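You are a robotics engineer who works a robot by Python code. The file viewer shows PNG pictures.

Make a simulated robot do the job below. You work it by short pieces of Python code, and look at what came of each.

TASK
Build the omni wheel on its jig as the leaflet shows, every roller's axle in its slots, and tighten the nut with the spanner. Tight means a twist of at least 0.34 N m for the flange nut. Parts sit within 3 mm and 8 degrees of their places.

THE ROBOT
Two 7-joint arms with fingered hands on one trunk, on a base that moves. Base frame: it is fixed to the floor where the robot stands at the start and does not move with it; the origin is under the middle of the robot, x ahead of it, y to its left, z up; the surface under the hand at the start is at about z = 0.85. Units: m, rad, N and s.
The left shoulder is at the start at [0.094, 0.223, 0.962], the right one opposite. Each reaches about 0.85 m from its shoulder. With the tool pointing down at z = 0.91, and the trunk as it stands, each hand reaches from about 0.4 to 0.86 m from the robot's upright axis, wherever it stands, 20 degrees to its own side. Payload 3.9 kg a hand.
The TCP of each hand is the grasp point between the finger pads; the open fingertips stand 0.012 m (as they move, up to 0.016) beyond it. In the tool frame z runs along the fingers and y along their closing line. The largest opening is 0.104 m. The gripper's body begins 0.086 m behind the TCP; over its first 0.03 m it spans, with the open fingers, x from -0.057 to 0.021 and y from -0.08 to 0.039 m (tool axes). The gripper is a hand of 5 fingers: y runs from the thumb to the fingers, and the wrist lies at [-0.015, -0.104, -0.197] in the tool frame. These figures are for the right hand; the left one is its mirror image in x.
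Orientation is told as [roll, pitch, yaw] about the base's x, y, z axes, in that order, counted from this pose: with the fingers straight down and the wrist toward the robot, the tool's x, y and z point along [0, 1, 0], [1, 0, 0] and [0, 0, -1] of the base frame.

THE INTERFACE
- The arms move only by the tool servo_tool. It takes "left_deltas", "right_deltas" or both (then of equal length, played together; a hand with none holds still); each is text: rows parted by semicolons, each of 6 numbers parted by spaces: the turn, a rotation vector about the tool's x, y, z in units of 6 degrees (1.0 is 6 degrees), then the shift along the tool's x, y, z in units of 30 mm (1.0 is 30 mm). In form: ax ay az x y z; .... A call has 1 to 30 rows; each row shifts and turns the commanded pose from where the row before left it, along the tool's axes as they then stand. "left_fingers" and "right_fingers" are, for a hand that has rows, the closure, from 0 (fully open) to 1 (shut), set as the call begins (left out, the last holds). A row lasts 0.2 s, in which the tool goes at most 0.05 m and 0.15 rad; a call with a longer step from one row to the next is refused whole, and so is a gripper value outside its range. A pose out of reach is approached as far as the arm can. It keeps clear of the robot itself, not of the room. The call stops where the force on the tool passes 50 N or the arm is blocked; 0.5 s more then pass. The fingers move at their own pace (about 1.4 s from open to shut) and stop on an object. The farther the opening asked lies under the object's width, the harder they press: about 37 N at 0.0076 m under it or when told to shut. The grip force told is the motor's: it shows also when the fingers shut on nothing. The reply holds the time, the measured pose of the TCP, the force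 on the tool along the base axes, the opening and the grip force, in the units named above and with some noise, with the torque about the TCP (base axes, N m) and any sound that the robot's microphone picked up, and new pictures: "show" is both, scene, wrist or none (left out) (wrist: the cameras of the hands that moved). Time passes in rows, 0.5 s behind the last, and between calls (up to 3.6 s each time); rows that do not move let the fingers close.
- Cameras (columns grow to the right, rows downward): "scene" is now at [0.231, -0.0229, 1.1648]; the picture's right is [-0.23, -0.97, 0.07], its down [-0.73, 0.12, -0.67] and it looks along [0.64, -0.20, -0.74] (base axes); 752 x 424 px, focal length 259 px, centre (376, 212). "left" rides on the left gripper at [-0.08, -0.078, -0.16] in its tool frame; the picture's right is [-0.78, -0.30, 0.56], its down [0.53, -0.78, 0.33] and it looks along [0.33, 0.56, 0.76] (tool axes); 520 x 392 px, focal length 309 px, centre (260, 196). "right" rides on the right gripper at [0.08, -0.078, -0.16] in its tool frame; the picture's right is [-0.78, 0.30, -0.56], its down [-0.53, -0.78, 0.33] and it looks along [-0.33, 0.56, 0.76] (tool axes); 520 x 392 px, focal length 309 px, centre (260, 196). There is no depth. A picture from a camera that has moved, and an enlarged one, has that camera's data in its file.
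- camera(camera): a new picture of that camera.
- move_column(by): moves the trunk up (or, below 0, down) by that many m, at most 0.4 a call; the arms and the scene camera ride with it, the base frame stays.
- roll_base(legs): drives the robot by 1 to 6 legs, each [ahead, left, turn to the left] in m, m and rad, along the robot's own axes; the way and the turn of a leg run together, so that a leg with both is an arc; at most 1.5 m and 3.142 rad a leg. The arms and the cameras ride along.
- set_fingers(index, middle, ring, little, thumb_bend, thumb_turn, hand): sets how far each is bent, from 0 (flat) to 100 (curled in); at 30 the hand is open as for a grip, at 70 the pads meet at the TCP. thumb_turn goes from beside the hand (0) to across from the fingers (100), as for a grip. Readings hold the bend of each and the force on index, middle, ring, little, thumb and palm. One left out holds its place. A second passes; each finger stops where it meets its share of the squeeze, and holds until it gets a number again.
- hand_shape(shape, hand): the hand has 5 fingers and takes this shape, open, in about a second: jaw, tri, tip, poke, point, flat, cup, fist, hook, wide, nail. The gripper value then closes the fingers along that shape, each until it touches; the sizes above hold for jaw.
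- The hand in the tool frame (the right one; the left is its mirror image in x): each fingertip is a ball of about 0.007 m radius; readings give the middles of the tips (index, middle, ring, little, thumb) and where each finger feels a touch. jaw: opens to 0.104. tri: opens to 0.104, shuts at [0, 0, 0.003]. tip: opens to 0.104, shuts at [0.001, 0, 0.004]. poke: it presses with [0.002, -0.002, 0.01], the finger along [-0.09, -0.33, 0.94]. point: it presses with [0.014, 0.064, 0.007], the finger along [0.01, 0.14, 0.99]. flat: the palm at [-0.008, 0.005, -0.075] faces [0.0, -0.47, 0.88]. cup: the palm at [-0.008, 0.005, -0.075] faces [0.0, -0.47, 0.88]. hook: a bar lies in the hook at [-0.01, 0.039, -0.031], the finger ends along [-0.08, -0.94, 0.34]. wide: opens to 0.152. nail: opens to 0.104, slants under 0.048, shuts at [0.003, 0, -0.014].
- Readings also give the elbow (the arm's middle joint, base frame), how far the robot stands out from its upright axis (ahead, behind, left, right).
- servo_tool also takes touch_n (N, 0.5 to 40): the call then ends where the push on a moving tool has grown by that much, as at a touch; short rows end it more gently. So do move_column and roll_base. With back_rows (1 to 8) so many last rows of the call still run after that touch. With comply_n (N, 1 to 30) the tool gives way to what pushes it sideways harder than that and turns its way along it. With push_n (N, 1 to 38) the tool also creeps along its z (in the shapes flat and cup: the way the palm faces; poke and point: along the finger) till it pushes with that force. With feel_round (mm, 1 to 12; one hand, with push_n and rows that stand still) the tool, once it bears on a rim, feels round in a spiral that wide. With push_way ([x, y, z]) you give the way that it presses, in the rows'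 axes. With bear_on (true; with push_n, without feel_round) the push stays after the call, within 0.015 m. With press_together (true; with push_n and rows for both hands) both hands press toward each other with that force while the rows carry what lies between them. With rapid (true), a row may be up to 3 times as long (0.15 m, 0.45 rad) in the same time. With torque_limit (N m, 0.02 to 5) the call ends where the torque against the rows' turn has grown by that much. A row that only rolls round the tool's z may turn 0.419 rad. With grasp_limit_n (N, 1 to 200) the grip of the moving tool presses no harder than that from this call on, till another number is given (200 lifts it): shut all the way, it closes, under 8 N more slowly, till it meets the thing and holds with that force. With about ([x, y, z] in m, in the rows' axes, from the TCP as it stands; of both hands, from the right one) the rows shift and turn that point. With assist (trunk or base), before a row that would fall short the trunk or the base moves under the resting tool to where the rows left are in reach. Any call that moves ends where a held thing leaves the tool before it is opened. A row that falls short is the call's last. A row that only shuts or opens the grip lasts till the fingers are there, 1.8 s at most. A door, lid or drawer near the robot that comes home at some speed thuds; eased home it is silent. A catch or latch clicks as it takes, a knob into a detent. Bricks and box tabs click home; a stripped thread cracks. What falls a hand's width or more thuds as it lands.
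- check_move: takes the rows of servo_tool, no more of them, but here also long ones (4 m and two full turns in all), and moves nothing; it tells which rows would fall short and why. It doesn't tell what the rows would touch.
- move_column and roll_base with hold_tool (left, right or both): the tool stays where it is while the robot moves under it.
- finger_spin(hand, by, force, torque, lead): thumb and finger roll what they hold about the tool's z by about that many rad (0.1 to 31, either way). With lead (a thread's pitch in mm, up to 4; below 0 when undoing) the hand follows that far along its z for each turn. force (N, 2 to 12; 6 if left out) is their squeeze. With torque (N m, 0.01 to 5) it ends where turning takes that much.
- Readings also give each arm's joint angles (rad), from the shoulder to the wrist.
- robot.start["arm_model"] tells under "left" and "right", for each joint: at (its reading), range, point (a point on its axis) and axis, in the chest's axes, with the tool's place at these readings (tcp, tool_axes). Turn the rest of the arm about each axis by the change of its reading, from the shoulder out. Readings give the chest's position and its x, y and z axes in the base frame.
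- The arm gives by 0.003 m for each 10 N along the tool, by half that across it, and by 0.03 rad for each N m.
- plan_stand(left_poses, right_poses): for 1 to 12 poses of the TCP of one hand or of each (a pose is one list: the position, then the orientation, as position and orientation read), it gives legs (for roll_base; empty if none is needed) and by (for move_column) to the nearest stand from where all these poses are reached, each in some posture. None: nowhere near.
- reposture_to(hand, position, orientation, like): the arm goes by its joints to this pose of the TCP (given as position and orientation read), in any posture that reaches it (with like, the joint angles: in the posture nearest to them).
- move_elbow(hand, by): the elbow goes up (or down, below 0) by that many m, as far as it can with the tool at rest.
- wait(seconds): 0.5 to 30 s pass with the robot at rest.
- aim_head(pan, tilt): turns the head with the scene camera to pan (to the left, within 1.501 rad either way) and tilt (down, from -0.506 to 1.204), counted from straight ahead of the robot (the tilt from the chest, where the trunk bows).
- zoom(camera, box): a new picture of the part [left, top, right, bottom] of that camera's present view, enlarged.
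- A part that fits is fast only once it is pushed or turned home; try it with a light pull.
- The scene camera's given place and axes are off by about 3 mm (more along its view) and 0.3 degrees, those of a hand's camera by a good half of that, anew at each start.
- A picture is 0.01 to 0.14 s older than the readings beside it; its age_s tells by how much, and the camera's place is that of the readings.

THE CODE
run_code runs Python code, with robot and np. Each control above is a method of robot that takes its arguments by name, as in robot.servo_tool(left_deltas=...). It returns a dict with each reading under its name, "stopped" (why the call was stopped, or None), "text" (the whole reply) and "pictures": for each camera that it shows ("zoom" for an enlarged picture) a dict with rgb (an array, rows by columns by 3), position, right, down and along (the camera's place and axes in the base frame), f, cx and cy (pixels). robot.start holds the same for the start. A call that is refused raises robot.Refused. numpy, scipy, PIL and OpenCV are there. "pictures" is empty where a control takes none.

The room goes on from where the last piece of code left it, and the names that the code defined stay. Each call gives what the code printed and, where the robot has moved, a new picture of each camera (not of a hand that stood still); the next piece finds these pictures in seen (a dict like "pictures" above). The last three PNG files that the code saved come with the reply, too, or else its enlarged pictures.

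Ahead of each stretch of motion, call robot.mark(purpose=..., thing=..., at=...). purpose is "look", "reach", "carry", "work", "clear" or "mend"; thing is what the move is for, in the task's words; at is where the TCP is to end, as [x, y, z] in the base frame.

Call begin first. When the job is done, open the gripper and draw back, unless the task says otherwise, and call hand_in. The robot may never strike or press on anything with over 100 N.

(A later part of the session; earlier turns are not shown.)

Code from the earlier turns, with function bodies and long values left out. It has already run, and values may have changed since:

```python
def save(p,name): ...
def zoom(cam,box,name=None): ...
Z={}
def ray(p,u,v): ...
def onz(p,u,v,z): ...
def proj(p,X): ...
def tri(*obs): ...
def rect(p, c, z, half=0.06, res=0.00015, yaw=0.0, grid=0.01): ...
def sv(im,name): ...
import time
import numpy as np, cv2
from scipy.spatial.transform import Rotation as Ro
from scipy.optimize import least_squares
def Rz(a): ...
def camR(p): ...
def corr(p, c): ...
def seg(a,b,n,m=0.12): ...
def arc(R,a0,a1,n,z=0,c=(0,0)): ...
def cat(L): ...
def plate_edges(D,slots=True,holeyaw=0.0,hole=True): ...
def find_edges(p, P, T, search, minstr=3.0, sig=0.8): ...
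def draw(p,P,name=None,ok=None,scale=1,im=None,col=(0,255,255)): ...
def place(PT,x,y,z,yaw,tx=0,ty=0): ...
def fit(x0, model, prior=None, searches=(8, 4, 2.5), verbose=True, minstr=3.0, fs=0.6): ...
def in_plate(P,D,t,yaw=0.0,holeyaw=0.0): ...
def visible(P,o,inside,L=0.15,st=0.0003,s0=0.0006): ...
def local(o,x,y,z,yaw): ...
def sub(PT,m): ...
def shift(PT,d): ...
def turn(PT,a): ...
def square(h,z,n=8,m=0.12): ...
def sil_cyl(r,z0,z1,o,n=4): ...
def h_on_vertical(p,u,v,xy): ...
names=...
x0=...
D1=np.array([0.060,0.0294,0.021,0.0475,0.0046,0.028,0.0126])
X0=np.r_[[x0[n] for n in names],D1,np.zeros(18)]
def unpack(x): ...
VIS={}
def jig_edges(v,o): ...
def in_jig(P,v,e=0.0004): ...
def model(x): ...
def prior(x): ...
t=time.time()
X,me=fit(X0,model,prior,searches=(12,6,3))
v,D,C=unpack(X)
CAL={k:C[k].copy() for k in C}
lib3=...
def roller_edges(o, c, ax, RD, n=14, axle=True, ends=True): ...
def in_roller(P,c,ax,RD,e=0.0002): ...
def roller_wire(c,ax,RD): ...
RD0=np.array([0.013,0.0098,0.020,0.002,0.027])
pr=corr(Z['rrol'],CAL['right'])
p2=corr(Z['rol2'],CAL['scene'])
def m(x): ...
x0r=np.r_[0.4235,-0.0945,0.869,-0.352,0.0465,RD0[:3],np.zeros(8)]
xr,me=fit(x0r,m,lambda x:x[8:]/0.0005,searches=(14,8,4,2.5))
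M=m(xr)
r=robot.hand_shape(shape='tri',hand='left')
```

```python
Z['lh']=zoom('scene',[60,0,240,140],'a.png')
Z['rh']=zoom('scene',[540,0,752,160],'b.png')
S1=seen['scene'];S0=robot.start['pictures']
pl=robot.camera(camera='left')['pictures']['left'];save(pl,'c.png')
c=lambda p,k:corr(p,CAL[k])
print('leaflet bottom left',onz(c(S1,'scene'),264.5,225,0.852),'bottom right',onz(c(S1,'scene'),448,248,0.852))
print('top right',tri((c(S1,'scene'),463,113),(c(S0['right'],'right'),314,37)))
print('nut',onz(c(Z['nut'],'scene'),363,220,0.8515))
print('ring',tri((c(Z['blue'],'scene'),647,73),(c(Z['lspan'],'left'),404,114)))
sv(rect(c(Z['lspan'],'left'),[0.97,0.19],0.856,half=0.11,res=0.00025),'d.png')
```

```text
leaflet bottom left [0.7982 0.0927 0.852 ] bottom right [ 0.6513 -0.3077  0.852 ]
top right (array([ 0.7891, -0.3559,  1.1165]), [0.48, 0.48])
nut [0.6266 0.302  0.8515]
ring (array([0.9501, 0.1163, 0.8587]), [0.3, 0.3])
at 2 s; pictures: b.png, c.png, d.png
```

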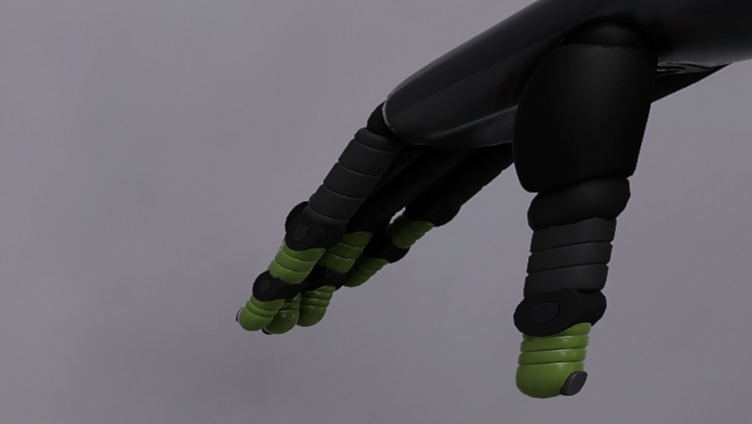

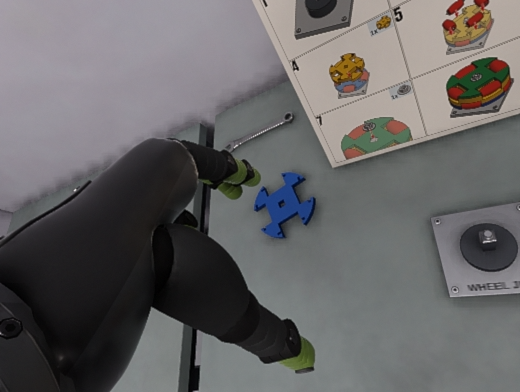

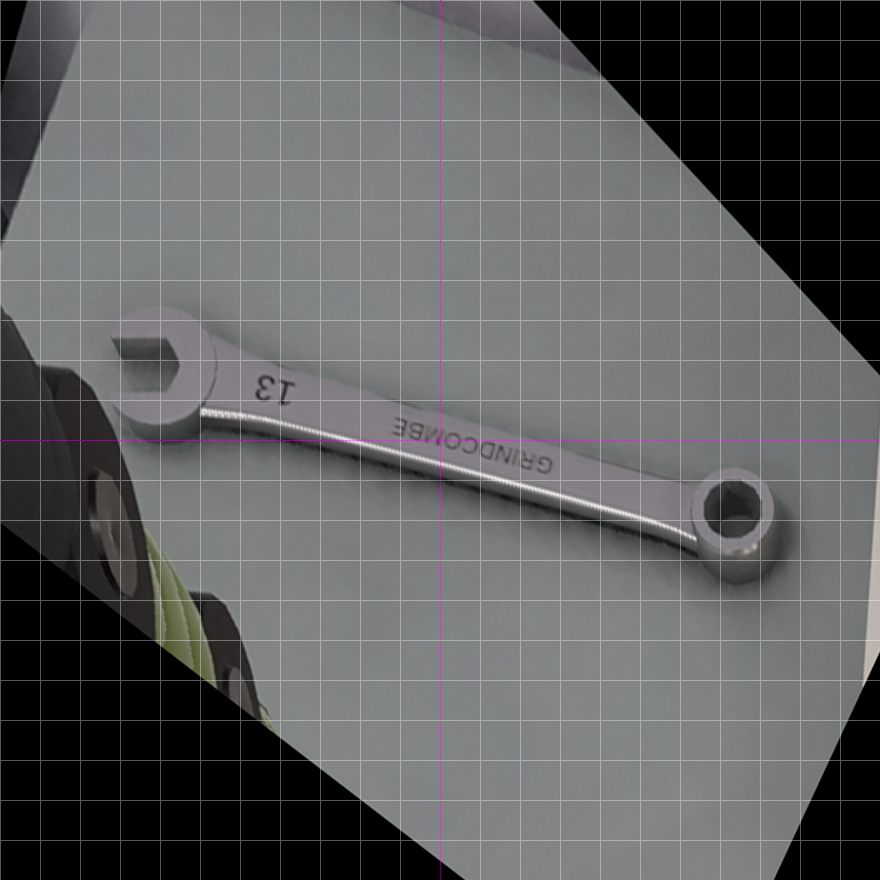

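```python
lib4=r'''
from scipy.spatial.transform import Slerp
R0=np.array([[0,1,0],[1,0,0],[0,0,-1.]]).T
def Rrpy(o): return Ro.from_euler('xyz',o).as_matrix()@R0
def rpy(R): return Ro.from_matrix(R@R0.T).as_euler('xyz')
def Rt(yaw,tilt=0.0,side=0.0):
    # tilt>0: the hand leans toward the thumb's side (finger tips higher than the thumb's)
    return Rz(yaw)@Ro.from_rotvec([0,-tilt,0]).as_matrix()@Ro.from_rotvec([side,0,0]).as_matrix()@R0
ST={}
def upd(r):
    for k,v in r.items():
        if k not in('pictures',): ST[k]=v
    return r
def pose(h): return np.array(ST[h+'_position'],float),Rrpy(ST[h+'_orientation'])
def tips(h):
    p,R=pose(h);return p+np.array(ST[h+'_fingertips'])@R.T
def rows_of(poses,start):
    p0,Ra=start;out=[]
    for p,R in poses:
        out.append(np.r_[Ro.from_matrix(Ra.T@R).as_rotvec()/np.radians(6),Ra.T@(p-p0)/0.03]);p0,Ra=p,R
    return out
def txt(rows): return '; '.join(' '.join('%.4f'%a for a in r) for r in rows)
def traj(start,wps,v=0.04,w=0.13,blend=0.04,acc=0.015,vend=0.006,v0=0.008):
    # smooth way through waypoints (p,R); corners rounded; v,w,acc per row
    P=[np.array(start[0],float)]+[np.array(a[0],float) for a in wps];Rs=[start[1]]+[a[1] for a in wps]
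    L=[max(np.linalg.norm(P[i+1]-P[i]),Ro.from_matrix(Rs[i].T@Rs[i+1]).magnitude()*v/w,1e-6) for i in range(len(wps))]
    S=np.r_[0,np.cumsum(L)];sl=Slerp(S,Ro.from_matrix(Rs))
    pl=lambda s:np.array([np.interp(s,S,[p[k] for p in P]) for k in range(3)])
    def at(s):
        for i in range(1,len(P)-1):
            b=min(blend,L[i-1]*0.5,L[i]*0.5)
            if abs(s-S[i])<b:
                t=(s-S[i]+b)/(2*b);p=(1-t)**2*pl(S[i]-b)+2*t*(1-t)*P[i]+t*t*pl(S[i]+b)
                Ri=Ro.from_matrix(Rs[i]);ra=(Ri.inv()*sl(S[i]-b)).as_rotvec();rb=(Ri.inv()*sl(S[i]+b)).as_rotvec()
                return p,(Ri*Ro.from_rotvec((1-t)**2*ra+t*t*rb)).as_matrix()
        return pl(s),sl(min(max(s,0),S[-1])).as_matrix()
    n=1
    while True:
        k=np.arange(n);st=np.minimum(np.minimum(v0+acc*k,vend+acc*(n-1-k)),v)
        if st.sum()>=S[-1]-1e-9: break
        n+=1
    ss=np.cumsum(st)*S[-1]/st.sum()
    return [at(s) for s in ss]
def brief(h):
    g=lambda k:np.array(ST[h+'_'+k])
    print(h,'t',ST['time'],'pos',g('position'),'ori',g('orientation'),'F',g('contact_force'),'T',g('torque'),'w',ST[h+'_gripper_width'],'gf',ST[h+'_gripper_force'],'ff',g('finger forces'),'stop',ST['stopped'])
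    ex=[l for l in ST['text'].split('\n') if not l.startswith(('left_','right_','time','trunk travel','robot x','stands out','chest','head pan')) or 'touch' in l]
    if ex: print('   ',ex)
def go(h,wps,fingers=None,still=0,check=False,v=0.04,w=0.13,blend=0.04,acc=0.015,vend=0.006,v0=0.008,**kw):
    st=pose(h);rows=rows_of(traj(st,wps,v,w,blend,acc,vend,v0),st)+[np.zeros(6)]*still
    if check:
        r=robot.check_move(**{h+'_deltas':txt(rows)});print(len(rows),'rows:',r['text']);return r
    a={h+'_deltas':txt(rows)}
    if fingers is not None: a[h+'_fingers']=float(fingers)
    r=upd(robot.servo_tool(**a,**kw));brief(h)
    p,R=pose(h);print('    rows',len(rows),'off mm',(p-wps[-1][0])*1000,'deg',np.degrees(Ro.from_matrix(R@wps[-1][1].T).as_rotvec()).round(2))
    return r
def hold(h,n=1,fingers=None,**kw):
    a={h+'_deltas':txt([np.zeros(6)]*n)}
    if fingers is not None: a[h+'_fingers']=float(fingers)
    r=upd(robot.servo_tool(**a,**kw));brief(h);return r
def chk(h,wps):
    r=robot.check_move(**{h+'_deltas':txt(rows_of(wps,pose(h)))});print(r['text']);return r
def A(*a): return np.array(a,float)
'''
open('lib4.py','w').write(lib4);exec(lib4)
upd(r)
print(Rt(0,0.3))
blue=A(v['bx'],v['by'],0.850);ba=v['ba'];J=A(v['jx'],v['jy'],0.880);ja=v['ja']
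chk('left',[(blue+[0,0,0.06],Rt(ba)),(blue+[0,0,0.017],Rt(ba)),(blue+[0,0,0.12],Rt(ba)),(J+[0,0,0.09],Rt(ja)),(J+[0,0,0.017],Rt(ja))])
ra=xr[3];rex=A(np.cos(ra),np.sin(ra),0);rey=A(-np.sin(ra),np.cos(ra),0)
ROL=[xr[:3]-rey*xr[4]*i for i in range(8)];print(np.array(ROL))
for i in (0,3,7):
    for tl in (-0.2,0,0.2):
        print(i,tl,end=' ');chk('right',[(ROL[i]+[0,0,0.07],Rt(ra+np.pi/2,tl)),(ROL[i]+[0,0,0.01],Rt(ra+np.pi/2,tl))])
```

```text
[[ 0.      0.9553  0.2955]
 [ 1.      0.      0.    ]
 [ 0.      0.2955 -0.9553]]
every row is in reach
left fingertips at the last pose, as now bent (base frame): [[0.632, -0.042, 0.896], [0.639, -0.025, 0.895], [0.582, 0.013, 0.948], [0.584, 0.025, 0.954], [0.524, 0.007, 0.896]]
[[ 0.4228 -0.0932  0.871 ]
 [ 0.4067 -0.1366  0.871 ]
 [ 0.3907 -0.18    0.871 ]
 [ 0.3746 -0.2234  0.871 ]
 [ 0.3585 -0.2668  0.871 ]
 [ 0.3425 -0.3101  0.871 ]
 [ 0.3264 -0.3535  0.871 ]
 [ 0.3104 -0.3969  0.871 ]]
0 -0.2 every row is in reach
right fingertips at the last pose, as now bent (base frame): [[0.436, -0.038, 0.868], [0.453, -0.043, 0.866], [0.469, -0.048, 0.87], [0.484, -0.051, 0.889], [0.402, -0.147, 0.892]]
0 0 every row is in reach
right fingertips at the last pose, as now bent (base frame): [[0.437, -0.036, 0.879], [0.453, -0.041, 0.878], [0.469, -0.047, 0.882], [0.483, -0.054, 0.901], [0.402, -0.148, 0.88]]
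0 0.2 every row is in reach
right fingertips at the last pose, as now bent (base frame): [[0.437, -0.037, 0.891], [0.453, -0.041, 0.89], [0.469, -0.048, 0.894], [0.481, -0.058, 0.912], [0.403, -0.146, 0.868]]
3 -0.2 every row is in reach
right fingertips at the last pose, as now bent (base frame): [[0.388, -0.168, 0.868], [0.405, -0.173, 0.866], [0.421, -0.178, 0.87], [0.436, -0.182, 0.889], [0.354, -0.277, 0.892]]
3 0 every row is in reach
right fingertips at the last pose, as now bent (base frame): [[0.389, -0.166, 0.879], [0.405, -0.171, 0.878], [0.421, -0.177, 0.882], [0.435, -0.184, 0.901], [0.354, -0.278, 0.88]]
3 0.2 every row is in reach
right fingertips at the last pose, as now bent (base frame): [[0.389, -0.167, 0.891], [0.405, -0.172, 0.89], [0.421, -0.178, 0.894], [0.433, -0.189, 0.912], [0.355, -0.277, 0.868]]
7 -0.2 every row is in reach
right fingertips at the last pose, as now bent (base frame): [[0.324, -0.342, 0.868], [0.341, -0.347, 0.866], [0.357, -0.352, 0.87], [0.371, -0.355, 0.889], [0.29, -0.451, 0.892]]
7 0 every row is in reach
right fingertips at the last pose, as now bent (base frame): [[0.325, -0.34, 0.879], [0.341, -0.345, 0.878], [0.357, -0.351, 0.882], [0.37, -0.358, 0.901], [0.29, -0.452, 0.88]]
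7 0.2 every row is in reach
right fingertips at the last pose, as now bent (base frame): [[0.325, -0.34, 0.891], [0.341, -0.345, 0.89], [0.357, -0.352, 0.894], [0.369, -0.362, 0.912], [0.291, -0.45, 0.868]]
at 2 s; pictures: scene
```

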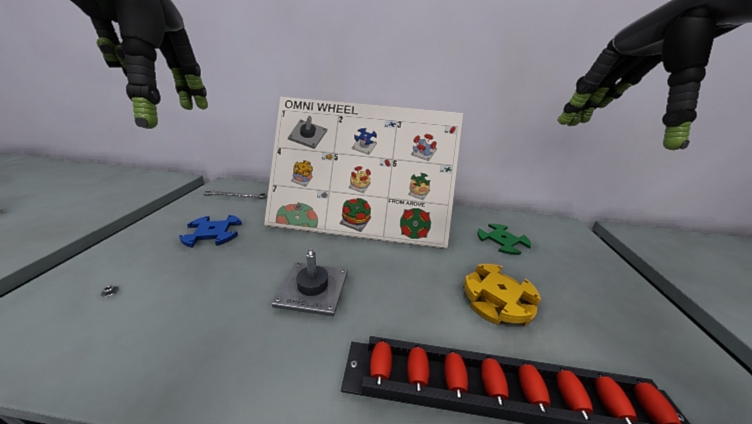

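```python
robot.mark(purpose='reach',thing='blue plate',at=[0.787,0.198,0.867])
r=go('left',[(blue+[-0.01,0,0.12],Rt(ba)),(blue+[0,0,0.045],Rt(ba))],fingers=0.25,blend=0.07)
print(r['text'])
```

```text
left t 5.6 pos [0.7868 0.1968 0.896 ] ori [ 0.     0.    -0.006] F [ 0.2  0.4 -0.4] T [-0.01  0.    0.  ] w 0.079 gf 0.1 ff [0.  0.1 0.  0.  0.  0. ] stop None
    ["left joints allow a turn about the tool's z of: [0.524, -0.698]"]
    rows 12 off mm [-0.3701 -1.2712  1.    ] deg [0.   0.   0.08]
time: 5.6
left_position: [0.7868, 0.1968, 0.896]
left_orientation: [0.0, 0.0, -0.006]
left_contact_force: [0.2, 0.4, -0.4]
left_torque: [-0.01, 0.0, 0.0]
left_gripper_width: 0.079
left_gripper_force: 0.1
left_shape: tri
left_bend: [40.0, 40.0, 95.0, 96.0, 40.0, 99.0]
left_finger forces: [0.0, 0.1, 0.0, 0.0, 0.0, 0.0]
left_fingertips: [[-0.0086, 0.0461, 0.0043], [0.0096, 0.0463, 0.0041], [0.0249, -0.0061, -0.0549], [0.0373, -0.0079, -0.0618], [-0.0003, -0.0473, 0.0031]]
left_joint angles: [1.936, 0.312, -1.121, 0.75, 1.023, -1.33, 0.374]
left_elbow: [0.4074, 0.3065, 0.9947]
right_position: [0.4753, -0.3581, 1.1504]
right_orientation: [0.001, 0.003, -0.001]
right_contact_force: [-0.6, -0.4, -0.5]
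right_torque: [0.02, 0.02, -0.01]
right_gripper_width: 0.1036
right_gripper_force: 0.0
right_shape: jaw
right_bend: [30.0, 30.0, 30.0, 30.0, 30.0, 97.0]
right_finger forces: [0.0, 0.0, 0.1, 0.0, 0.0, 0.0]
right_fingertips: [[0.0052, 0.0579, 0.004], [-0.011, 0.0583, 0.0042], [-0.0275, 0.0588, 0.0001], [-0.0431, 0.0573, -0.0186], [0.0003, -0.0584, 0.0017]]
right_joint angles: [2.55, 0.969, -1.159, 1.457, 1.539, -2.011, 0.487]
right_elbow: [0.2482, -0.4815, 1.0977]
left joints allow a turn about the tool's z of: [0.524, -0.698]
trunk travel left (down, up): [-0.1, 0.291]
robot x, y, heading: [0.0019, 0.0001, 0.001]
stands out: [0.86, 0.445, 0.381, 0.556]
chest position: [0.0582, 0.0005, 0.974]
chest axes: [[0.9552, 0.0003, -0.2958], [0.0, 1.0, 0.001], [0.2958, -0.0009, 0.9552]]
head pan, tilt: [-0.241, 0.22]
at 6 s; pictures: scene, left
```

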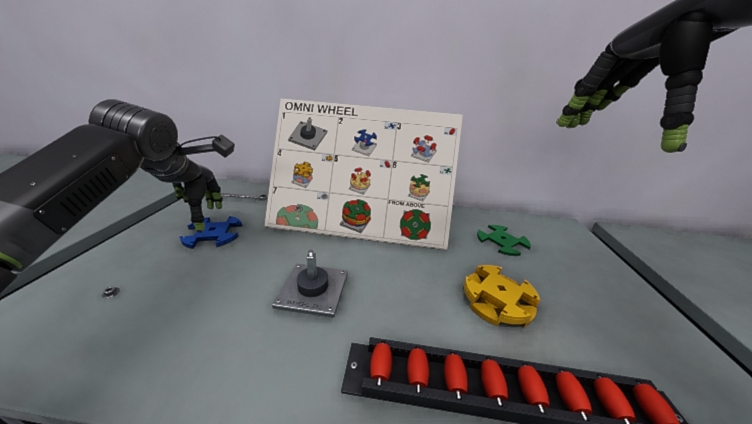

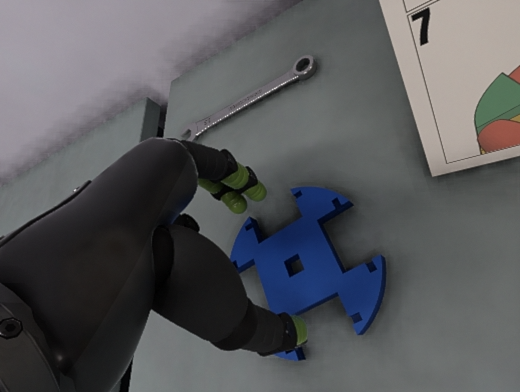

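```python
lib5=r'''
DN=np.array([0.060,0.0294,0.021,0.0475,0.0046,0.028,0.0126])
def handmask(p):
    im=cv2.GaussianBlur(p['rgb'],(0,0),1.5).astype(float);r,g,b=im[...,0],im[...,1],im[...,2];mx=im.max(2);mn=im.min(2)
    lime=(g>b*1.35)&(r>b*1.1)&(g>r*1.08)
    dark=(mx<48)&(mx-mn<0.3*mx+3)
    m=(lime|dark).astype(np.uint8);k=max(3,int(p['f']/130))|1
    m=cv2.morphologyEx(m,cv2.MORPH_OPEN,np.ones((k,k),np.uint8))
    return cv2.dilate(m,np.ones((k+6,k+6),np.uint8))>0
def unmasked(p,P,mask):
    uv=proj(p,P);H,W=mask.shape;u=np.clip(uv[:,0].astype(int),0,W-1);w=np.clip(uv[:,1].astype(int),0,H-1)
    return ~mask[w,u]&(uv[:,0]>3)&(uv[:,0]<W-3)&(uv[:,1]>3)&(uv[:,1]<H-3)
def boxof(p,P,m=8):
    uv=proj(p,P);H,W=p['rgb'].shape[:2];lo=uv.min(0)-m;hi=uv.max(0)+m
    return [max(0,lo[0]),max(0,lo[1]),min(W,hi[0]),min(H,hi[1])]
def cam(k): return robot.camera(camera=k)['pictures'][k]
def zoom_at(k,P,m=6,name=None):
    p=cam(k);return zoom(k,boxof(corr(p,CAL[k]),P,m),name)
def ball(c,r):
    return np.array(c)+r*np.vstack([np.eye(3),-np.eye(3)])
def disc(c,r,h=0):
    t=np.linspace(0,2*np.pi,16);return np.vstack([np.array(c)+np.c_[r*np.cos(t),r*np.sin(t),0*t+z] for z in (0,h)])
OBS=[];OBJ={}
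def addobs(p,k,obj,PT,mask=None,searches=(10,5,2.5),name=None,free=(0,1,2,3),minstr=3.0,scale=1,w=1.0):
    # PT: edges in the object's frame; fits the object alone in this picture, keeps the found edge points
    q=corr(p,CAL[k]);x0=np.array(OBJ[obj],float);free=list(free)
    if mask is None: mask=handmask(p)
    if mask is not False: PT=sub(PT,unmasked(q,place(PT,*x0)[0],mask))
    def full(x): y=x0.copy();y[free]=x;return y
    x,me=fit(x0[free],lambda x:[(q,)+place(PT,*full(x))],lambda x:(x-x0[free])/np.array([.005,.005,.005,.05,.03,.03])[free],searches,minstr=minstr)
    uv,n,ok=me[0];P=place(PT,*full(x))[0];r=((proj(q,P)-uv)*n).sum(1);ok=ok&(abs(r)<1.5)
    OBS.append(dict(p={a:b for a,b in p.items() if a!='rgb'},k=k,obj=obj,P=PT[0][ok],uv=uv[ok],n=n[ok],w=w))
    print(obj,k,'alone:',full(x),'diff mm',(full(x)-x0)[:3]*1000)
    if name: draw(q,P,name,ok,scale)
    return full(x)
def bundle(objs=None,tilt=(),verbose=True,st=0.00015,sr=0.0006):
    from scipy.sparse import lil_matrix
    objs=objs or sorted({o['obj'] for o in OBS});ob=[o for o in OBS if o['obj'] in objs];ks=['scene','left','right']
    x0=np.r_[np.concatenate([CAL[k] for k in ks]),0,np.concatenate([OBJ[o] for o in objs]),np.zeros(6*len(ob))];no=19+6*len(objs)
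    sig=np.r_[0.002,0.002,0.003,[0.004]*3,([0.0012,0.0012,0.002]+[0.002]*3)*2,0.003]
    def res(x):
        r=[x[:19]/sig,x[no:]/np.tile([st]*3+[sr]*3,len(ob))]
        for j,o in enumerate(objs):
            y=x[19+6*j:25+6*j];r.append(y[4:]/(0.05 if o in tilt else 0.0002))
        for j,o in enumerate(ob):
            i=objs.index(o['obj']);q=corr(o['p'],x[6*ks.index(o['k']):][:6]+x[no+6*j:no+6*j+6])
            P=place((o['P']*(1+x[18]),o['P']),*x[19+6*i:25+6*i])[0];e=((proj(q,P)-o['uv'])*o['n']).sum(1)
            r.append(np.sign(e)*0.5*np.sqrt(np.log1p((e/0.5)**2))/0.5*o['w'])
        return np.concatenate(r)
    s=least_squares(res,x0,x_scale=1e-3,method='trf',max_nfev=15);x=s.x;cov=np.linalg.inv(s.jac.T@s.jac);sd=np.sqrt(np.diag(cov))
    for i,k in enumerate(ks): CAL[k]=x[6*i:6*i+6].copy()
    for j,o in enumerate(objs): OBJ[o]=x[19+6*j:25+6*j].copy()
    if verbose:
        for i,k in enumerate(ks): print(k,(CAL[k]*1000).round(2),'sd',(sd[6*i:6*i+6]*1000).round(2))
        print('scale',round(x[18],4))
        for j,o in enumerate(objs): print(o,OBJ[o],'sd',(sd[19+6*j:23+6*j]*1000).round(2))
        print('picture offsets',abs(x[no:].reshape(-1,6)*1000).max(1).round(2))
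'''
open('lib5.py','w').write(lib5);exec(lib5)
JV=dict(jb=0.0105,jh=0.030,jr=0.026,jp=0.078,jw=0.0061,js=0.087,jbw=0.0493)
OBJ.update(blue0=A(v['bx'],v['by'],0.8607,v['ba'],0,0),yel0=A(v['yx'],v['yy'],0.8785,v['ya'],0,0),green0=A(v['gx'],v['gy'],0.8577,v['ga'],0,0),jig=A(v['jx'],v['jy'],0.85,v['ja'],0,0))
EB=plate_edges(DN);EY=plate_edges(DN,True,np.pi/4);EG=plate_edges(DN,False,np.pi/4)
def EJ(p,k):
    o=local(corr(p,CAL[k])['position'],*OBJ['jig'][:4]);vv=JV
    L=[arc(vv['jr'],0,2*np.pi,60,vv['jh']),arc(vv['jr'],0,2*np.pi,60,vv['jb']),sil_cyl(vv['jr'],vv['jb'],vv['jh'],o)]
    a=np.arctan2(o[1],o[0]);cs=np.array([(1,1),(1,-1),(-1,1),(-1,-1)])*(vv['jw']-0.0003);lat=cs@[-np.sin(a),np.cos(a)]
    for kk in (lat.argmax(),lat.argmin()): L.append(seg([*cs[kk],vv['jh']],[*cs[kk],vv['jp']],14))
    L.append(square(vv['jbw'],vv['jb'],10))
    PT=cat(L);return sub(PT,visible(PT[0],o,lambda P:in_jig(P,vv)))
addobs(Z['lblue'],'left','blue0',EB,False);addobs(Z['blue'],'scene','blue0',EB,False)
addobs(Z['ryel'],'right','yel0',EY,False);addobs(Z['yel2'],'scene','yel0',EY,False)
addobs(Z['rgreen'],'right','green0',EG,False);addobs(Z['green'],'scene','green0',EG,False)
addobs(Z['ljig'],'left','jig',EJ(Z['ljig'],'left'),False,w=0.6);addobs(Z['jig'],'scene','jig',EJ(Z['jig'],'scene'),False,w=0.6)
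Z['lblue2']=zoom_at('left',disc(OBJ['blue0'][:3],0.062))
addobs(Z['lblue2'],'left','blue0',EB,name='a.png',scale=2)
Z['jig2']=zoom_at('scene',disc(OBJ['jig'][:3],0.07,0.07));addobs(Z['jig2'],'scene','jig',EJ(Z['jig2'],'scene'),False,w=0.6,name='b.png')
Z['yel3']=zoom_at('scene',disc(OBJ['yel0'][:3],0.065));addobs(Z['yel3'],'scene','yel0',EY,False)
Z['green3']=zoom_at('scene',disc(OBJ['green0'][:3],0.065));addobs(Z['green3'],'scene','green0',EG,False)
Z['lspan2']=zoom('left',[170,40,330,160],'c.png')
bundle()
```

```text
fit [(212, 212, 0.11)]
blue0 left alone: [ 0.7887  0.1989  0.8584 -0.0075  0.      0.    ] diff mm [ 1.4809  0.8345 -2.3417]
fit [(212, 212, 0.14)]
blue0 scene alone: [ 0.791   0.1996  0.8587 -0.0071  0.      0.    ] diff mm [ 3.7882  1.4862 -2.0486]
fit [(212, 212, 0.1)]
yel0 right alone: [ 0.5046 -0.329   0.8761  0.5464  0.      0.    ] diff mm [ 0.593  -0.2697 -2.3774]
fit [(212, 212, 0.1)]
yel0 scene alone: [ 0.5056 -0.3305  0.8768  0.5462  0.      0.    ] diff mm [ 1.5818 -1.7715 -1.6573]
fit [(172, 172, 0.08)]
green0 right alone: [ 0.6683 -0.4644  0.8552  0.3862  0.      0.    ] diff mm [ 1.4574 -0.9998 -2.4703]
fit [(172, 172, 0.27)]
green0 scene alone: [ 0.6699 -0.4664  0.8556  0.386   0.      0.    ] diff mm [ 3.0134 -3.0803 -2.1479]
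fit [(142, 163, 0.27)]
jig left alone: [ 0.5808 -0.0131  0.849  -0.3442  0.      0.    ] diff mm [ 0.1336 -0.0924 -0.9887]
fit [(146, 159, 0.27)]
jig scene alone: [ 0.5824 -0.013   0.8483 -0.3515  0.      0.    ] diff mm [ 1.7351  0.0002 -1.6664]
fit [(131, 131, 0.1)]
blue0 left alone: [ 0.7844  0.1981  0.8626 -0.0059  0.      0.    ] diff mm [-2.7952 -0.0095  1.8507]
fit [(149, 159, 0.26)]
jig scene alone: [ 0.5818 -0.0128  0.8481 -0.3495  0.      0.    ] diff mm [ 1.1011  0.1977 -1.8627]
fit [(212, 212, 0.1)]
yel0 scene alone: [ 0.5048 -0.3302  0.8766  0.5459  0.      0.    ] diff mm [ 0.7708 -1.5321 -1.8818]
fit [(171, 172, 0.3)]
green0 scene alone: [ 0.6689 -0.4661  0.8554  0.3855  0.      0.    ] diff mm [ 2.0622 -2.746  -2.3498]
scene [-1.81 -0.91 -0.37  1.79  0.9   1.94] sd [0.91 0.62 0.61 0.39 0.81 0.68]
left [ 1.52  0.63 -1.95 -1.96 -0.29 -1.98] sd [0.78 0.75 0.81 0.86 0.72 1.02]
right [-2.54  1.37  3.18 -1.26 -2.44  0.85] sd [0.8  0.79 0.66 1.09 1.01 1.04]
scale -0.016
blue0 [ 0.782   0.1953  0.8632 -0.0062 -0.      0.0001] sd [0.83 0.91 0.73 1.04]
green0 [ 0.6636 -0.4598  0.8607  0.3872  0.     -0.0001] sd [0.82 0.94 0.76 1.13]
jig [ 0.5776 -0.0139  0.8532 -0.347  -0.     -0.    ] sd [0.78 0.87 0.77 2.71]
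yel0 [ 0.502  -0.3264  0.8815  0.5474 -0.      0.    ] sd [0.72 0.88 0.71 1.06]
picture offsets [0.71 0.34 0.35 0.38 0.13 0.5  0.4  0.31 0.52 0.12 0.37 0.23]
at 6 s; pictures: a.png, b.png, c.png
```

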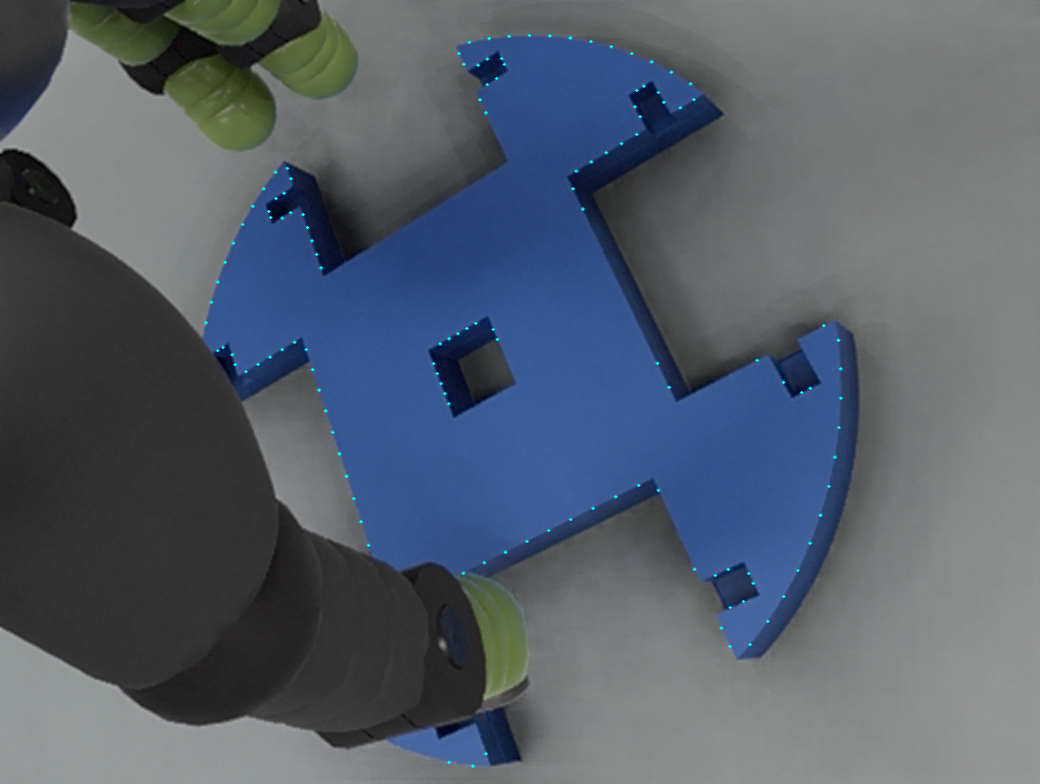

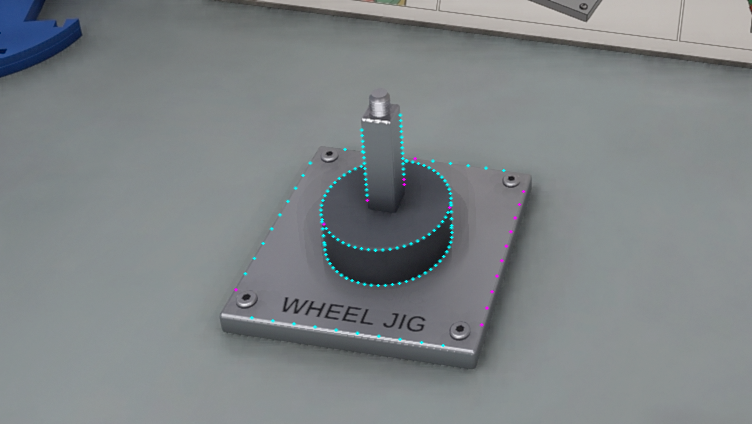

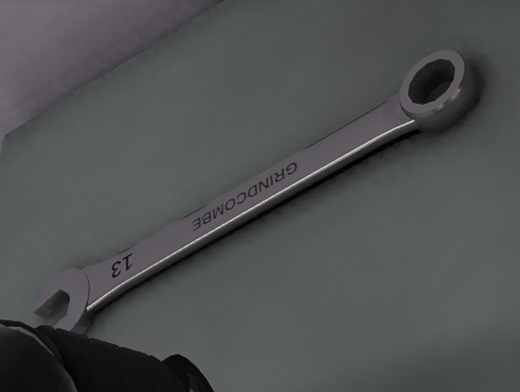

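```python
lib5=lib5.replace("*2,0.003]","*2,0.03]");_o,_j=OBS,OBJ;exec(lib5);OBS,OBJ=_o,_j
bundle()
# finger tips in the left camera against the readings
p=corr(Z['lblue2'],CAL['left']);T=tips('left');print(T);im=draw(p,T[[0,1,4]],scale=2)
for t_ in T[[0,1,4]]:
    u,w_=proj(p,t_)*2;rr=0.007*p['f']/np.linalg.norm(t_-p['position'])*2;cv2.circle(im,(int(u),int(w_)),int(rr),(255,0,0),1)
sv(im,'a.png')
for i in range(4):
    r=robot.camera(camera='left');print(r['pictures']['left']['position'],r['pictures']['left']['along'],r.get('left_position'),r.get('time'))
```

```text
scene [-1.72 -1.11 -0.38  1.79  0.91  1.93] sd [0.91 0.62 0.61 0.39 0.81 0.68]
left [ 1.71  0.76 -2.36 -2.08 -0.26 -2.03] sd [0.78 0.75 0.81 0.86 0.72 1.02]
right [-2.77  1.36  3.02 -1.23 -2.51  0.88] sd [0.8  0.79 0.66 1.09 1.01 1.04]
scale -0.0175
blue0 [ 0.7814  0.1949  0.8637 -0.0061  0.      0.0001] sd [0.84 0.91 0.73 1.04]
green0 [ 0.663  -0.4593  0.8614  0.3872  0.     -0.0001] sd [0.82 0.94 0.76 1.13]
jig [ 0.5771 -0.014   0.8539 -0.3474 -0.     -0.    ] sd [0.78 0.87 0.78 2.68]
yel0 [ 0.5017 -0.3261  0.8821  0.5474 -0.      0.    ] sd [0.72 0.88 0.72 1.06]
picture offsets [0.67 0.37 0.36 0.41 0.13 0.52 0.35 0.35 0.44 0.1  0.39 0.25]
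[[0.8328 0.1879 0.8917]
 [0.8332 0.2061 0.8919]
 [0.7808 0.2217 0.9509]
 [0.7791 0.2341 0.9578]
 [0.7395 0.1968 0.8929]]
[0.7083 0.1174 1.0563] [ 0.5586  0.3307 -0.7607] None None
[0.7083 0.1174 1.0563] [ 0.5586  0.3307 -0.7607] None None
[0.7083 0.1174 1.0563] [ 0.5586  0.3307 -0.7607] None None
[0.7083 0.1174 1.0563] [ 0.5586  0.3307 -0.7607] None None
at 6 s; pictures: a.png
```

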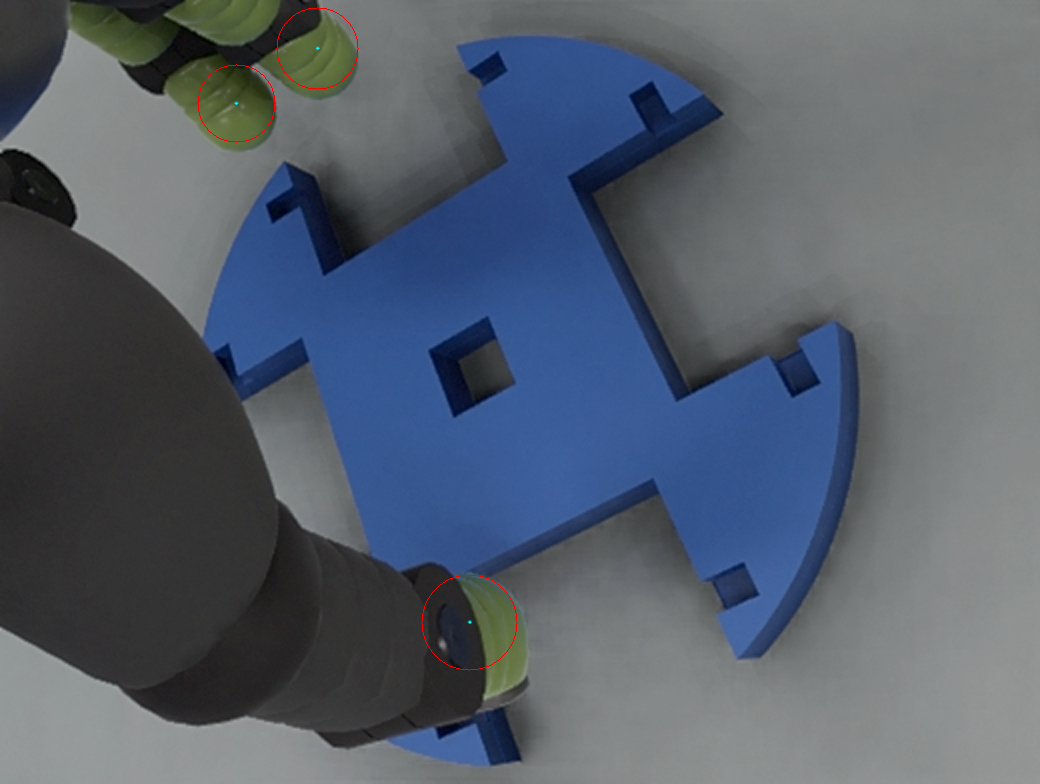

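```python
def creep(h,d,n,touch=1.5,back=None,**kw):
    # n equal rows along the base-frame vector d (whole way), ended by a touch
    p,R=pose(h);rows=[np.r_[0,0,0,R.T@np.array(d)/n/0.03]]*n
    if back is not None: rows=rows+[np.r_[0,0,0,R.T@np.array(back)/0.03]];kw['back_rows']=1
    r=upd(robot.servo_tool(**{h+'_deltas':txt(rows)},touch_n=touch,**kw));brief(h);return r
ba=-0.006
r=go('left',[(A(0.7822,0.1958,0.869),Rt(ba))],fingers=0.32,v=0.012,vend=0.003)
r=creep('left',[0,0,-0.010],10)
print(tips('left'))
```

```text
left t 7.0 pos [0.7817 0.1972 0.8691] ori [ 0.     0.    -0.006] F [0.2 0.7 0.3] T [-0.02  0.    0.03] w 0.0725 gf 0.0 ff [0.  0.  0.  0.  0.1 0.1] stop None
    ["left joints allow a turn about the tool's z of: [0.698, -0.873]"]
    rows 4 off mm [-0.5  1.4  0.1] deg [0. 0. 0.]
left t 9.5 pos [0.7826 0.1972 0.8619] ori [ 0.    -0.001 -0.006] F [-0.1 -0.5  1.1] T [-0.04 -0.04  0.01] w 0.0727 gf 0.0 ff [0.  0.7 0.  0.  0.  0. ] stop stopped in row 10 (left hand): the force on the tool changed by as much as was asked; the commanded pose now lies on the row's line, as far along as the tool got
    ['left_touch: [-, [0.0134, 0.0421, 0.0116], -, -, -]', "left joints allow a turn about the tool's z of: [0.698, -0.873]", "stopped in row 10 (left hand): the force on the tool changed by as much as was asked; the commanded pose now lies on the row's line, as far along as the tool got"]
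[[0.8244 0.1883 0.8563]
 [0.8251 0.2058 0.8572]
 [0.7766 0.2221 0.9168]
 [0.7749 0.2345 0.9237]
 [0.7395 0.1977 0.8582]]
at 10 s; pictures: scene, left
```

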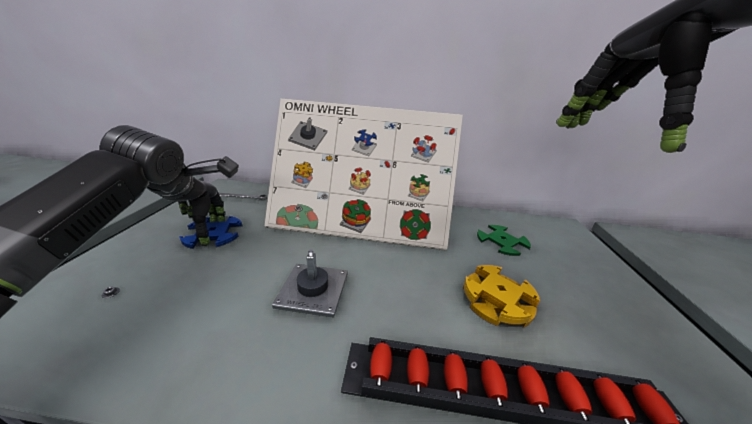

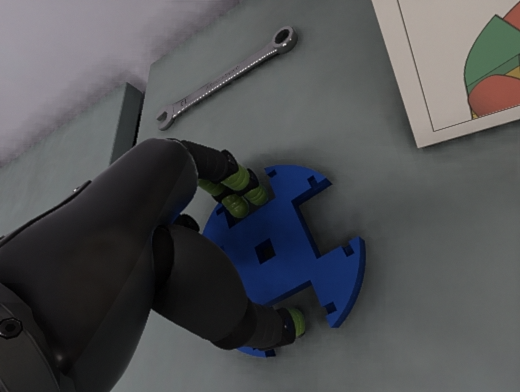

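```python
Z['lblue3']=zoom_at('left',disc(OBJ['blue0'][:3],0.062))
SC=[-0.0175]
def scaled(PT): return PT[0]*(1+SC[0]),PT[1]
addobs(Z['lblue3'],'left','blue0',EB,name='a.png',scale=2)
lib6=r'''
def corr(p,c):
    R=camR(p); q=dict(p); q['position']=np.array(p['position'],float)+R@np.array(c[:3])
    R2=R@Ro.from_rotvec(c[3:6]).as_matrix(); q['right'],q['down'],q['along']=R2.T
    if len(c)>6: q['f']=p['f']*(1+c[6])
    return q
ZPRI={}
def bundle(objs=None,tilt=(),verbose=True,st=0.00015,sr=0.0006,sf=0.005,ss=0.03):
    objs=objs or sorted({o['obj'] for o in OBS});ob=[o for o in OBS if o['obj'] in objs];ks=['scene','left','right']
    x0=np.r_[np.concatenate([np.r_[CAL[k],0][:7] for k in ks]),0,np.concatenate([OBJ[o] for o in objs]),np.zeros(6*len(ob))];no=22+6*len(objs)
    sig=np.r_[0.002,0.002,0.003,[0.004]*3,sf,([0.0012,0.0012,0.002]+[0.002]*3+[sf])*2,ss]
    def res(x):
        r=[x[:22]/sig,x[no:]/np.tile([st]*3+[sr]*3,len(ob))]
        for j,o in enumerate(objs):
            y=x[22+6*j:28+6*j];r.append(y[4:]/(0.05 if o in tilt else 0.0002))
            if o in ZPRI: r.append([(y[2]-ZPRI[o])/0.0003])
        for j,o in enumerate(ob):
            i=objs.index(o['obj']);q=corr(o['p'],x[7*ks.index(o['k']):][:7]+np.r_[x[no+6*j:no+6*j+6],0])
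            P=place((o['P']*(1+x[21]),o['P']),*x[22+6*i:28+6*i])[0];e=((proj(q,P)-o['uv'])*o['n']).sum(1)
            r.append(np.sign(e)*np.sqrt(np.log1p((e/0.5)**2))*o['w'])
        return np.concatenate(r)
    s=least_squares(res,x0,x_scale=1e-3,method='trf',max_nfev=15);x=s.x;cov=np.linalg.inv(s.jac.T@s.jac);sd=np.sqrt(np.diag(cov))
    for i,k in enumerate(ks): CAL[k]=x[7*i:7*i+7].copy()
    for j,o in enumerate(objs): OBJ[o]=x[22+6*j:28+6*j].copy()
    SC[0]=x[21]
    if verbose:
        for i,k in enumerate(ks): print(k,(CAL[k]*1000).round(2),'sd',(sd[7*i:7*i+7]*1000).round(2))
        print('scale',round(x[21],4),'cost',round(s.cost,1))
        for j,o in enumerate(objs): print(o,OBJ[o],'sd',(sd[22+6*j:26+6*j]*1000).round(2))
        print('picture offsets',abs(x[no:].reshape(-1,6)*1000).max(1).round(2))
'''
open('lib6.py','w').write(lib6);exec(lib6)
bundle(sf=0.02)
ZPRI.update(blue0=0.8502+0.0108,jig=0.8502,yel0=0.8502+0.0286,green0=0.8502+0.0078)
bundle(sf=0.02)
bundle(sf=0.00001)
```

```text
fit [(114, 115, 0.11)]
blue0 left alone: [ 0.7845  0.1966  0.8598 -0.0045  0.      0.0001] diff mm [ 3.0793  1.6621 -3.9339]
scene [-1.62 -0.63  0.23  1.56  0.55  2.   -1.37] sd [0.91 0.68 0.75 0.44 0.8  0.69 1.31]
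left [ 0.85  0.34 -0.24 -1.05 -0.48 -2.59 -3.89] sd [0.8  0.75 1.08 0.78 0.66 0.99 1.55]
right [-1.55  1.36  2.64 -1.57 -1.82  0.78  2.94] sd [0.84 0.79 0.89 1.1  1.03 1.09 1.75]
scale -0.0112 cost 242.8
blue0 [ 0.7843  0.1963  0.8617 -0.0055  0.      0.    ] sd [0.95 0.95 0.84 1.03]
green0 [ 0.6656 -0.4621  0.8586  0.387   0.     -0.0001] sd [0.97 1.07 0.97 1.2 ]
jig [ 0.5791 -0.0138  0.8512 -0.3473 -0.     -0.    ] sd [0.86 0.87 1.   2.67]
yel0 [ 0.5032 -0.328   0.8797  0.5472 -0.      0.    ] sd [0.76 0.95 0.89 1.13]
picture offsets [0.81 0.22 0.26 0.34 0.09 0.34 0.31 0.19 1.37 0.12 0.29 0.29 0.76]
scene [-1.71 -0.25  0.39  1.55  0.55  1.95 -1.25] sd [0.9  0.5  0.72 0.44 0.79 0.69 1.27]
left [ 0.86  0.35  0.58 -1.02 -0.51 -2.6  -4.79] sd [0.79 0.75 0.62 0.78 0.65 0.99 1.2 ]
right [-1.57  1.45  3.02 -1.55 -1.73  0.68  2.82] sd [0.83 0.78 0.8  1.1  1.01 1.08 1.66]
scale -0.0101 cost 243.4
blue0 [ 0.7847  0.1966  0.861  -0.0055  0.      0.    ] sd [0.84 0.89 0.24 1.02]
green0 [ 0.666  -0.4625  0.8579  0.3871  0.     -0.0001] sd [0.84 0.99 0.24 1.19]
jig [ 0.5795 -0.0137  0.8503 -0.3473 -0.     -0.    ] sd [0.77 0.86 0.24 2.69]
yel0 [ 0.5034 -0.3282  0.8789  0.5473 -0.      0.    ] sd [0.72 0.91 0.22 1.13]
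picture offsets [0.83 0.22 0.28 0.27 0.12 0.34 0.31 0.16 1.39 0.17 0.27 0.23 0.77]
scene [-2.17  0.34  0.55  1.56  0.88  2.04 -0.  ] sd [0.9  0.47 0.53 0.38 0.79 0.66 0.01]
left [ 1.67  1.28 -0.5  -0.81 -0.3  -2.19 -0.  ] sd [0.76 0.72 0.56 0.78 0.65 0.98 0.01]
right [-2.74  1.67  4.63 -1.41 -2.51  0.92  0.  ] sd [0.77 0.78 0.5  1.09 0.99 1.03 0.01]
scale -0.0132 cost 252.1
blue0 [ 0.7835  0.1962  0.8609 -0.0061  0.      0.    ] sd [0.78 0.88 0.23 1.01]
green0 [ 0.6648 -0.4609  0.8581  0.387   0.     -0.    ] sd [0.79 0.92 0.23 1.12]
jig [ 0.5786 -0.0136  0.8504 -0.3484 -0.     -0.    ] sd [0.74 0.86 0.23 2.65]
yel0 [ 0.5028 -0.327   0.8789  0.5473 -0.      0.    ] sd [0.71 0.87 0.21 1.04]
picture offsets [0.83 0.14 0.37 0.32 0.15 0.34 0.32 0.27 1.34 0.32 0.22 0.25 0.74]
at 10 s; pictures: a.png
```

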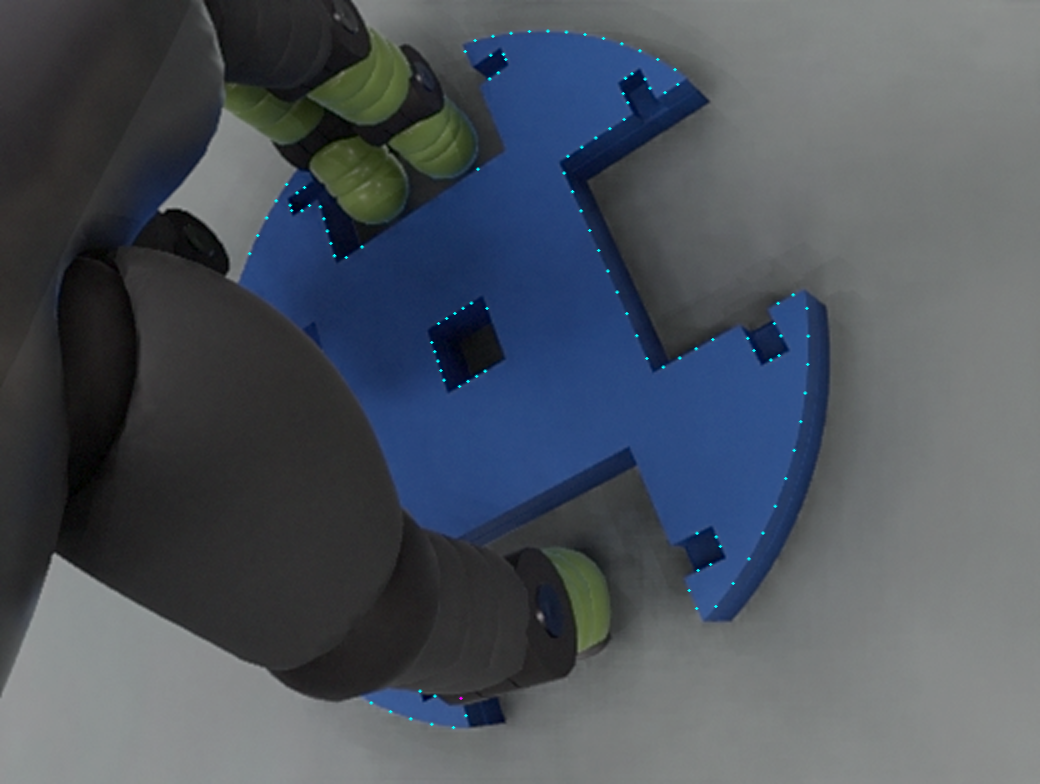

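```python
p,R=pose('left')
r=go('left',[(p+[0.002,-0.0005,0.001],R)],fingers=1.0,still=5,grasp_limit_n=18)
print(np.array(ST['left_fingertips']),ST['left_bend'])
```

```text
left t 11.2 pos [0.7837 0.1965 0.8641] ori [ 0.     0.    -0.006] F [-0.1 -0.1 -0.8] T [ 0.01  0.   -0.01] w 0.053 gf 17.7 ff [ 6.3  5.8  0.1  0.1 12.1  0.1] stop None
    ['left_touch: [[-0.0084, 0.0284, 0.0039], [0.0084, 0.0274, 0.0041], -, -, [-0.0005, -0.0296, 0.0033]]', "left joints allow a turn about the tool's z of: [0.698, -0.873]"]
    rows 6 off mm [-0.9 -0.2  1.2] deg [ 0.    0.06 -0.  ]
[[-0.0074  0.0327  0.0039]
 [ 0.0091  0.0326  0.0038]
 [ 0.0247 -0.0071 -0.0572]
 [ 0.0355 -0.0079 -0.0631]
 [-0.0001 -0.0345  0.0023]] [50.0, 50.0, 96.0, 97.0, 50.0, 100.0]
at 11 s; pictures: scene, left
```

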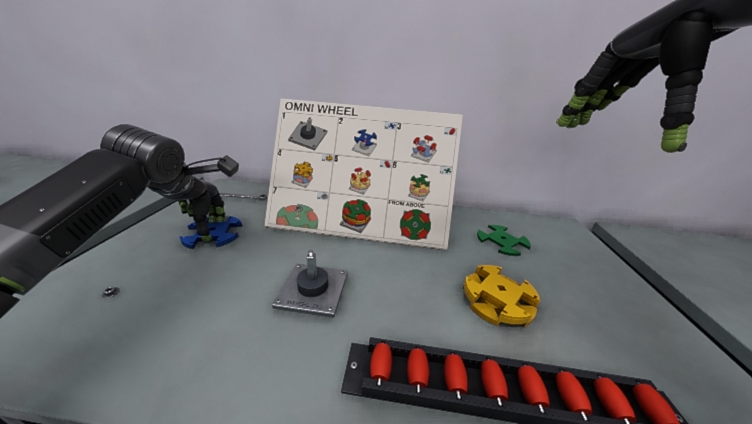

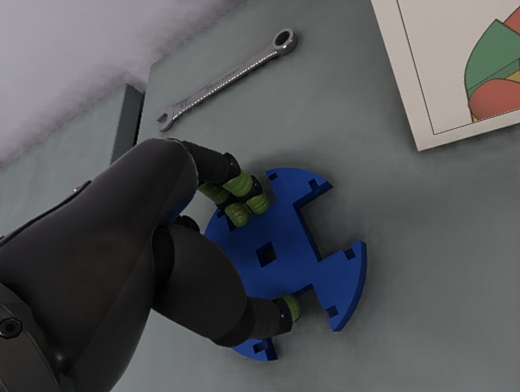

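```python
p,R=pose('left')
r=go('left',[(p+[0,0,-0.0022],R)],fingers=1.0,still=2,grasp_limit_n=1.5)
r=hold('left',2,fingers=1.0,grasp_limit_n=18)
print(np.array(ST['left_fingertips']),ST['left_bend'])
```

```text
left t 12.3 pos [0.7843 0.1954 0.8624] ori [ 0.    -0.001 -0.006] F [0.1 0.2 3.2] T [-0.02 -0.02 -0.05] w 0.0541 gf 1.9 ff [2.  2.3 0.  0.  3.4 0. ] stop None
    ['left_touch: [[-0.0088, 0.0277, 0.0046], [0.0089, 0.0264, 0.0034], -, -, [0.0001, -0.0306, 0.0031]]', "left joints allow a turn about the tool's z of: [0.698, -0.873]"]
    rows 3 off mm [ 0.6 -1.1  0.5] deg [-0.   -0.06  0.  ]
left t 13.2 pos [0.7842 0.1955 0.862 ] ori [ 0.    -0.001 -0.006] F [ 1.  -0.2  2.7] T [0.04 0.   0.01] w 0.0505 gf 18.4 ff [ 9.   8.7  0.1  0.  17.1  0. ] stop None
    ['left_touch: [[-0.0092, 0.0269, 0.0034], [0.0091, 0.0268, 0.0044], -, -, [-0.0001, -0.0316, 0.0033]]', "left joints allow a turn about the tool's z of: [0.698, -0.873]"]
[[-0.0096  0.0326  0.0038]
 [ 0.0084  0.0321  0.0033]
 [ 0.025  -0.0051 -0.0642]
 [ 0.0378 -0.0059 -0.0699]
 [-0.0004 -0.0353  0.0033]] [51.0, 51.0, 100.0, 100.0, 51.0, 100.0]
at 13 s; pictures: scene
```

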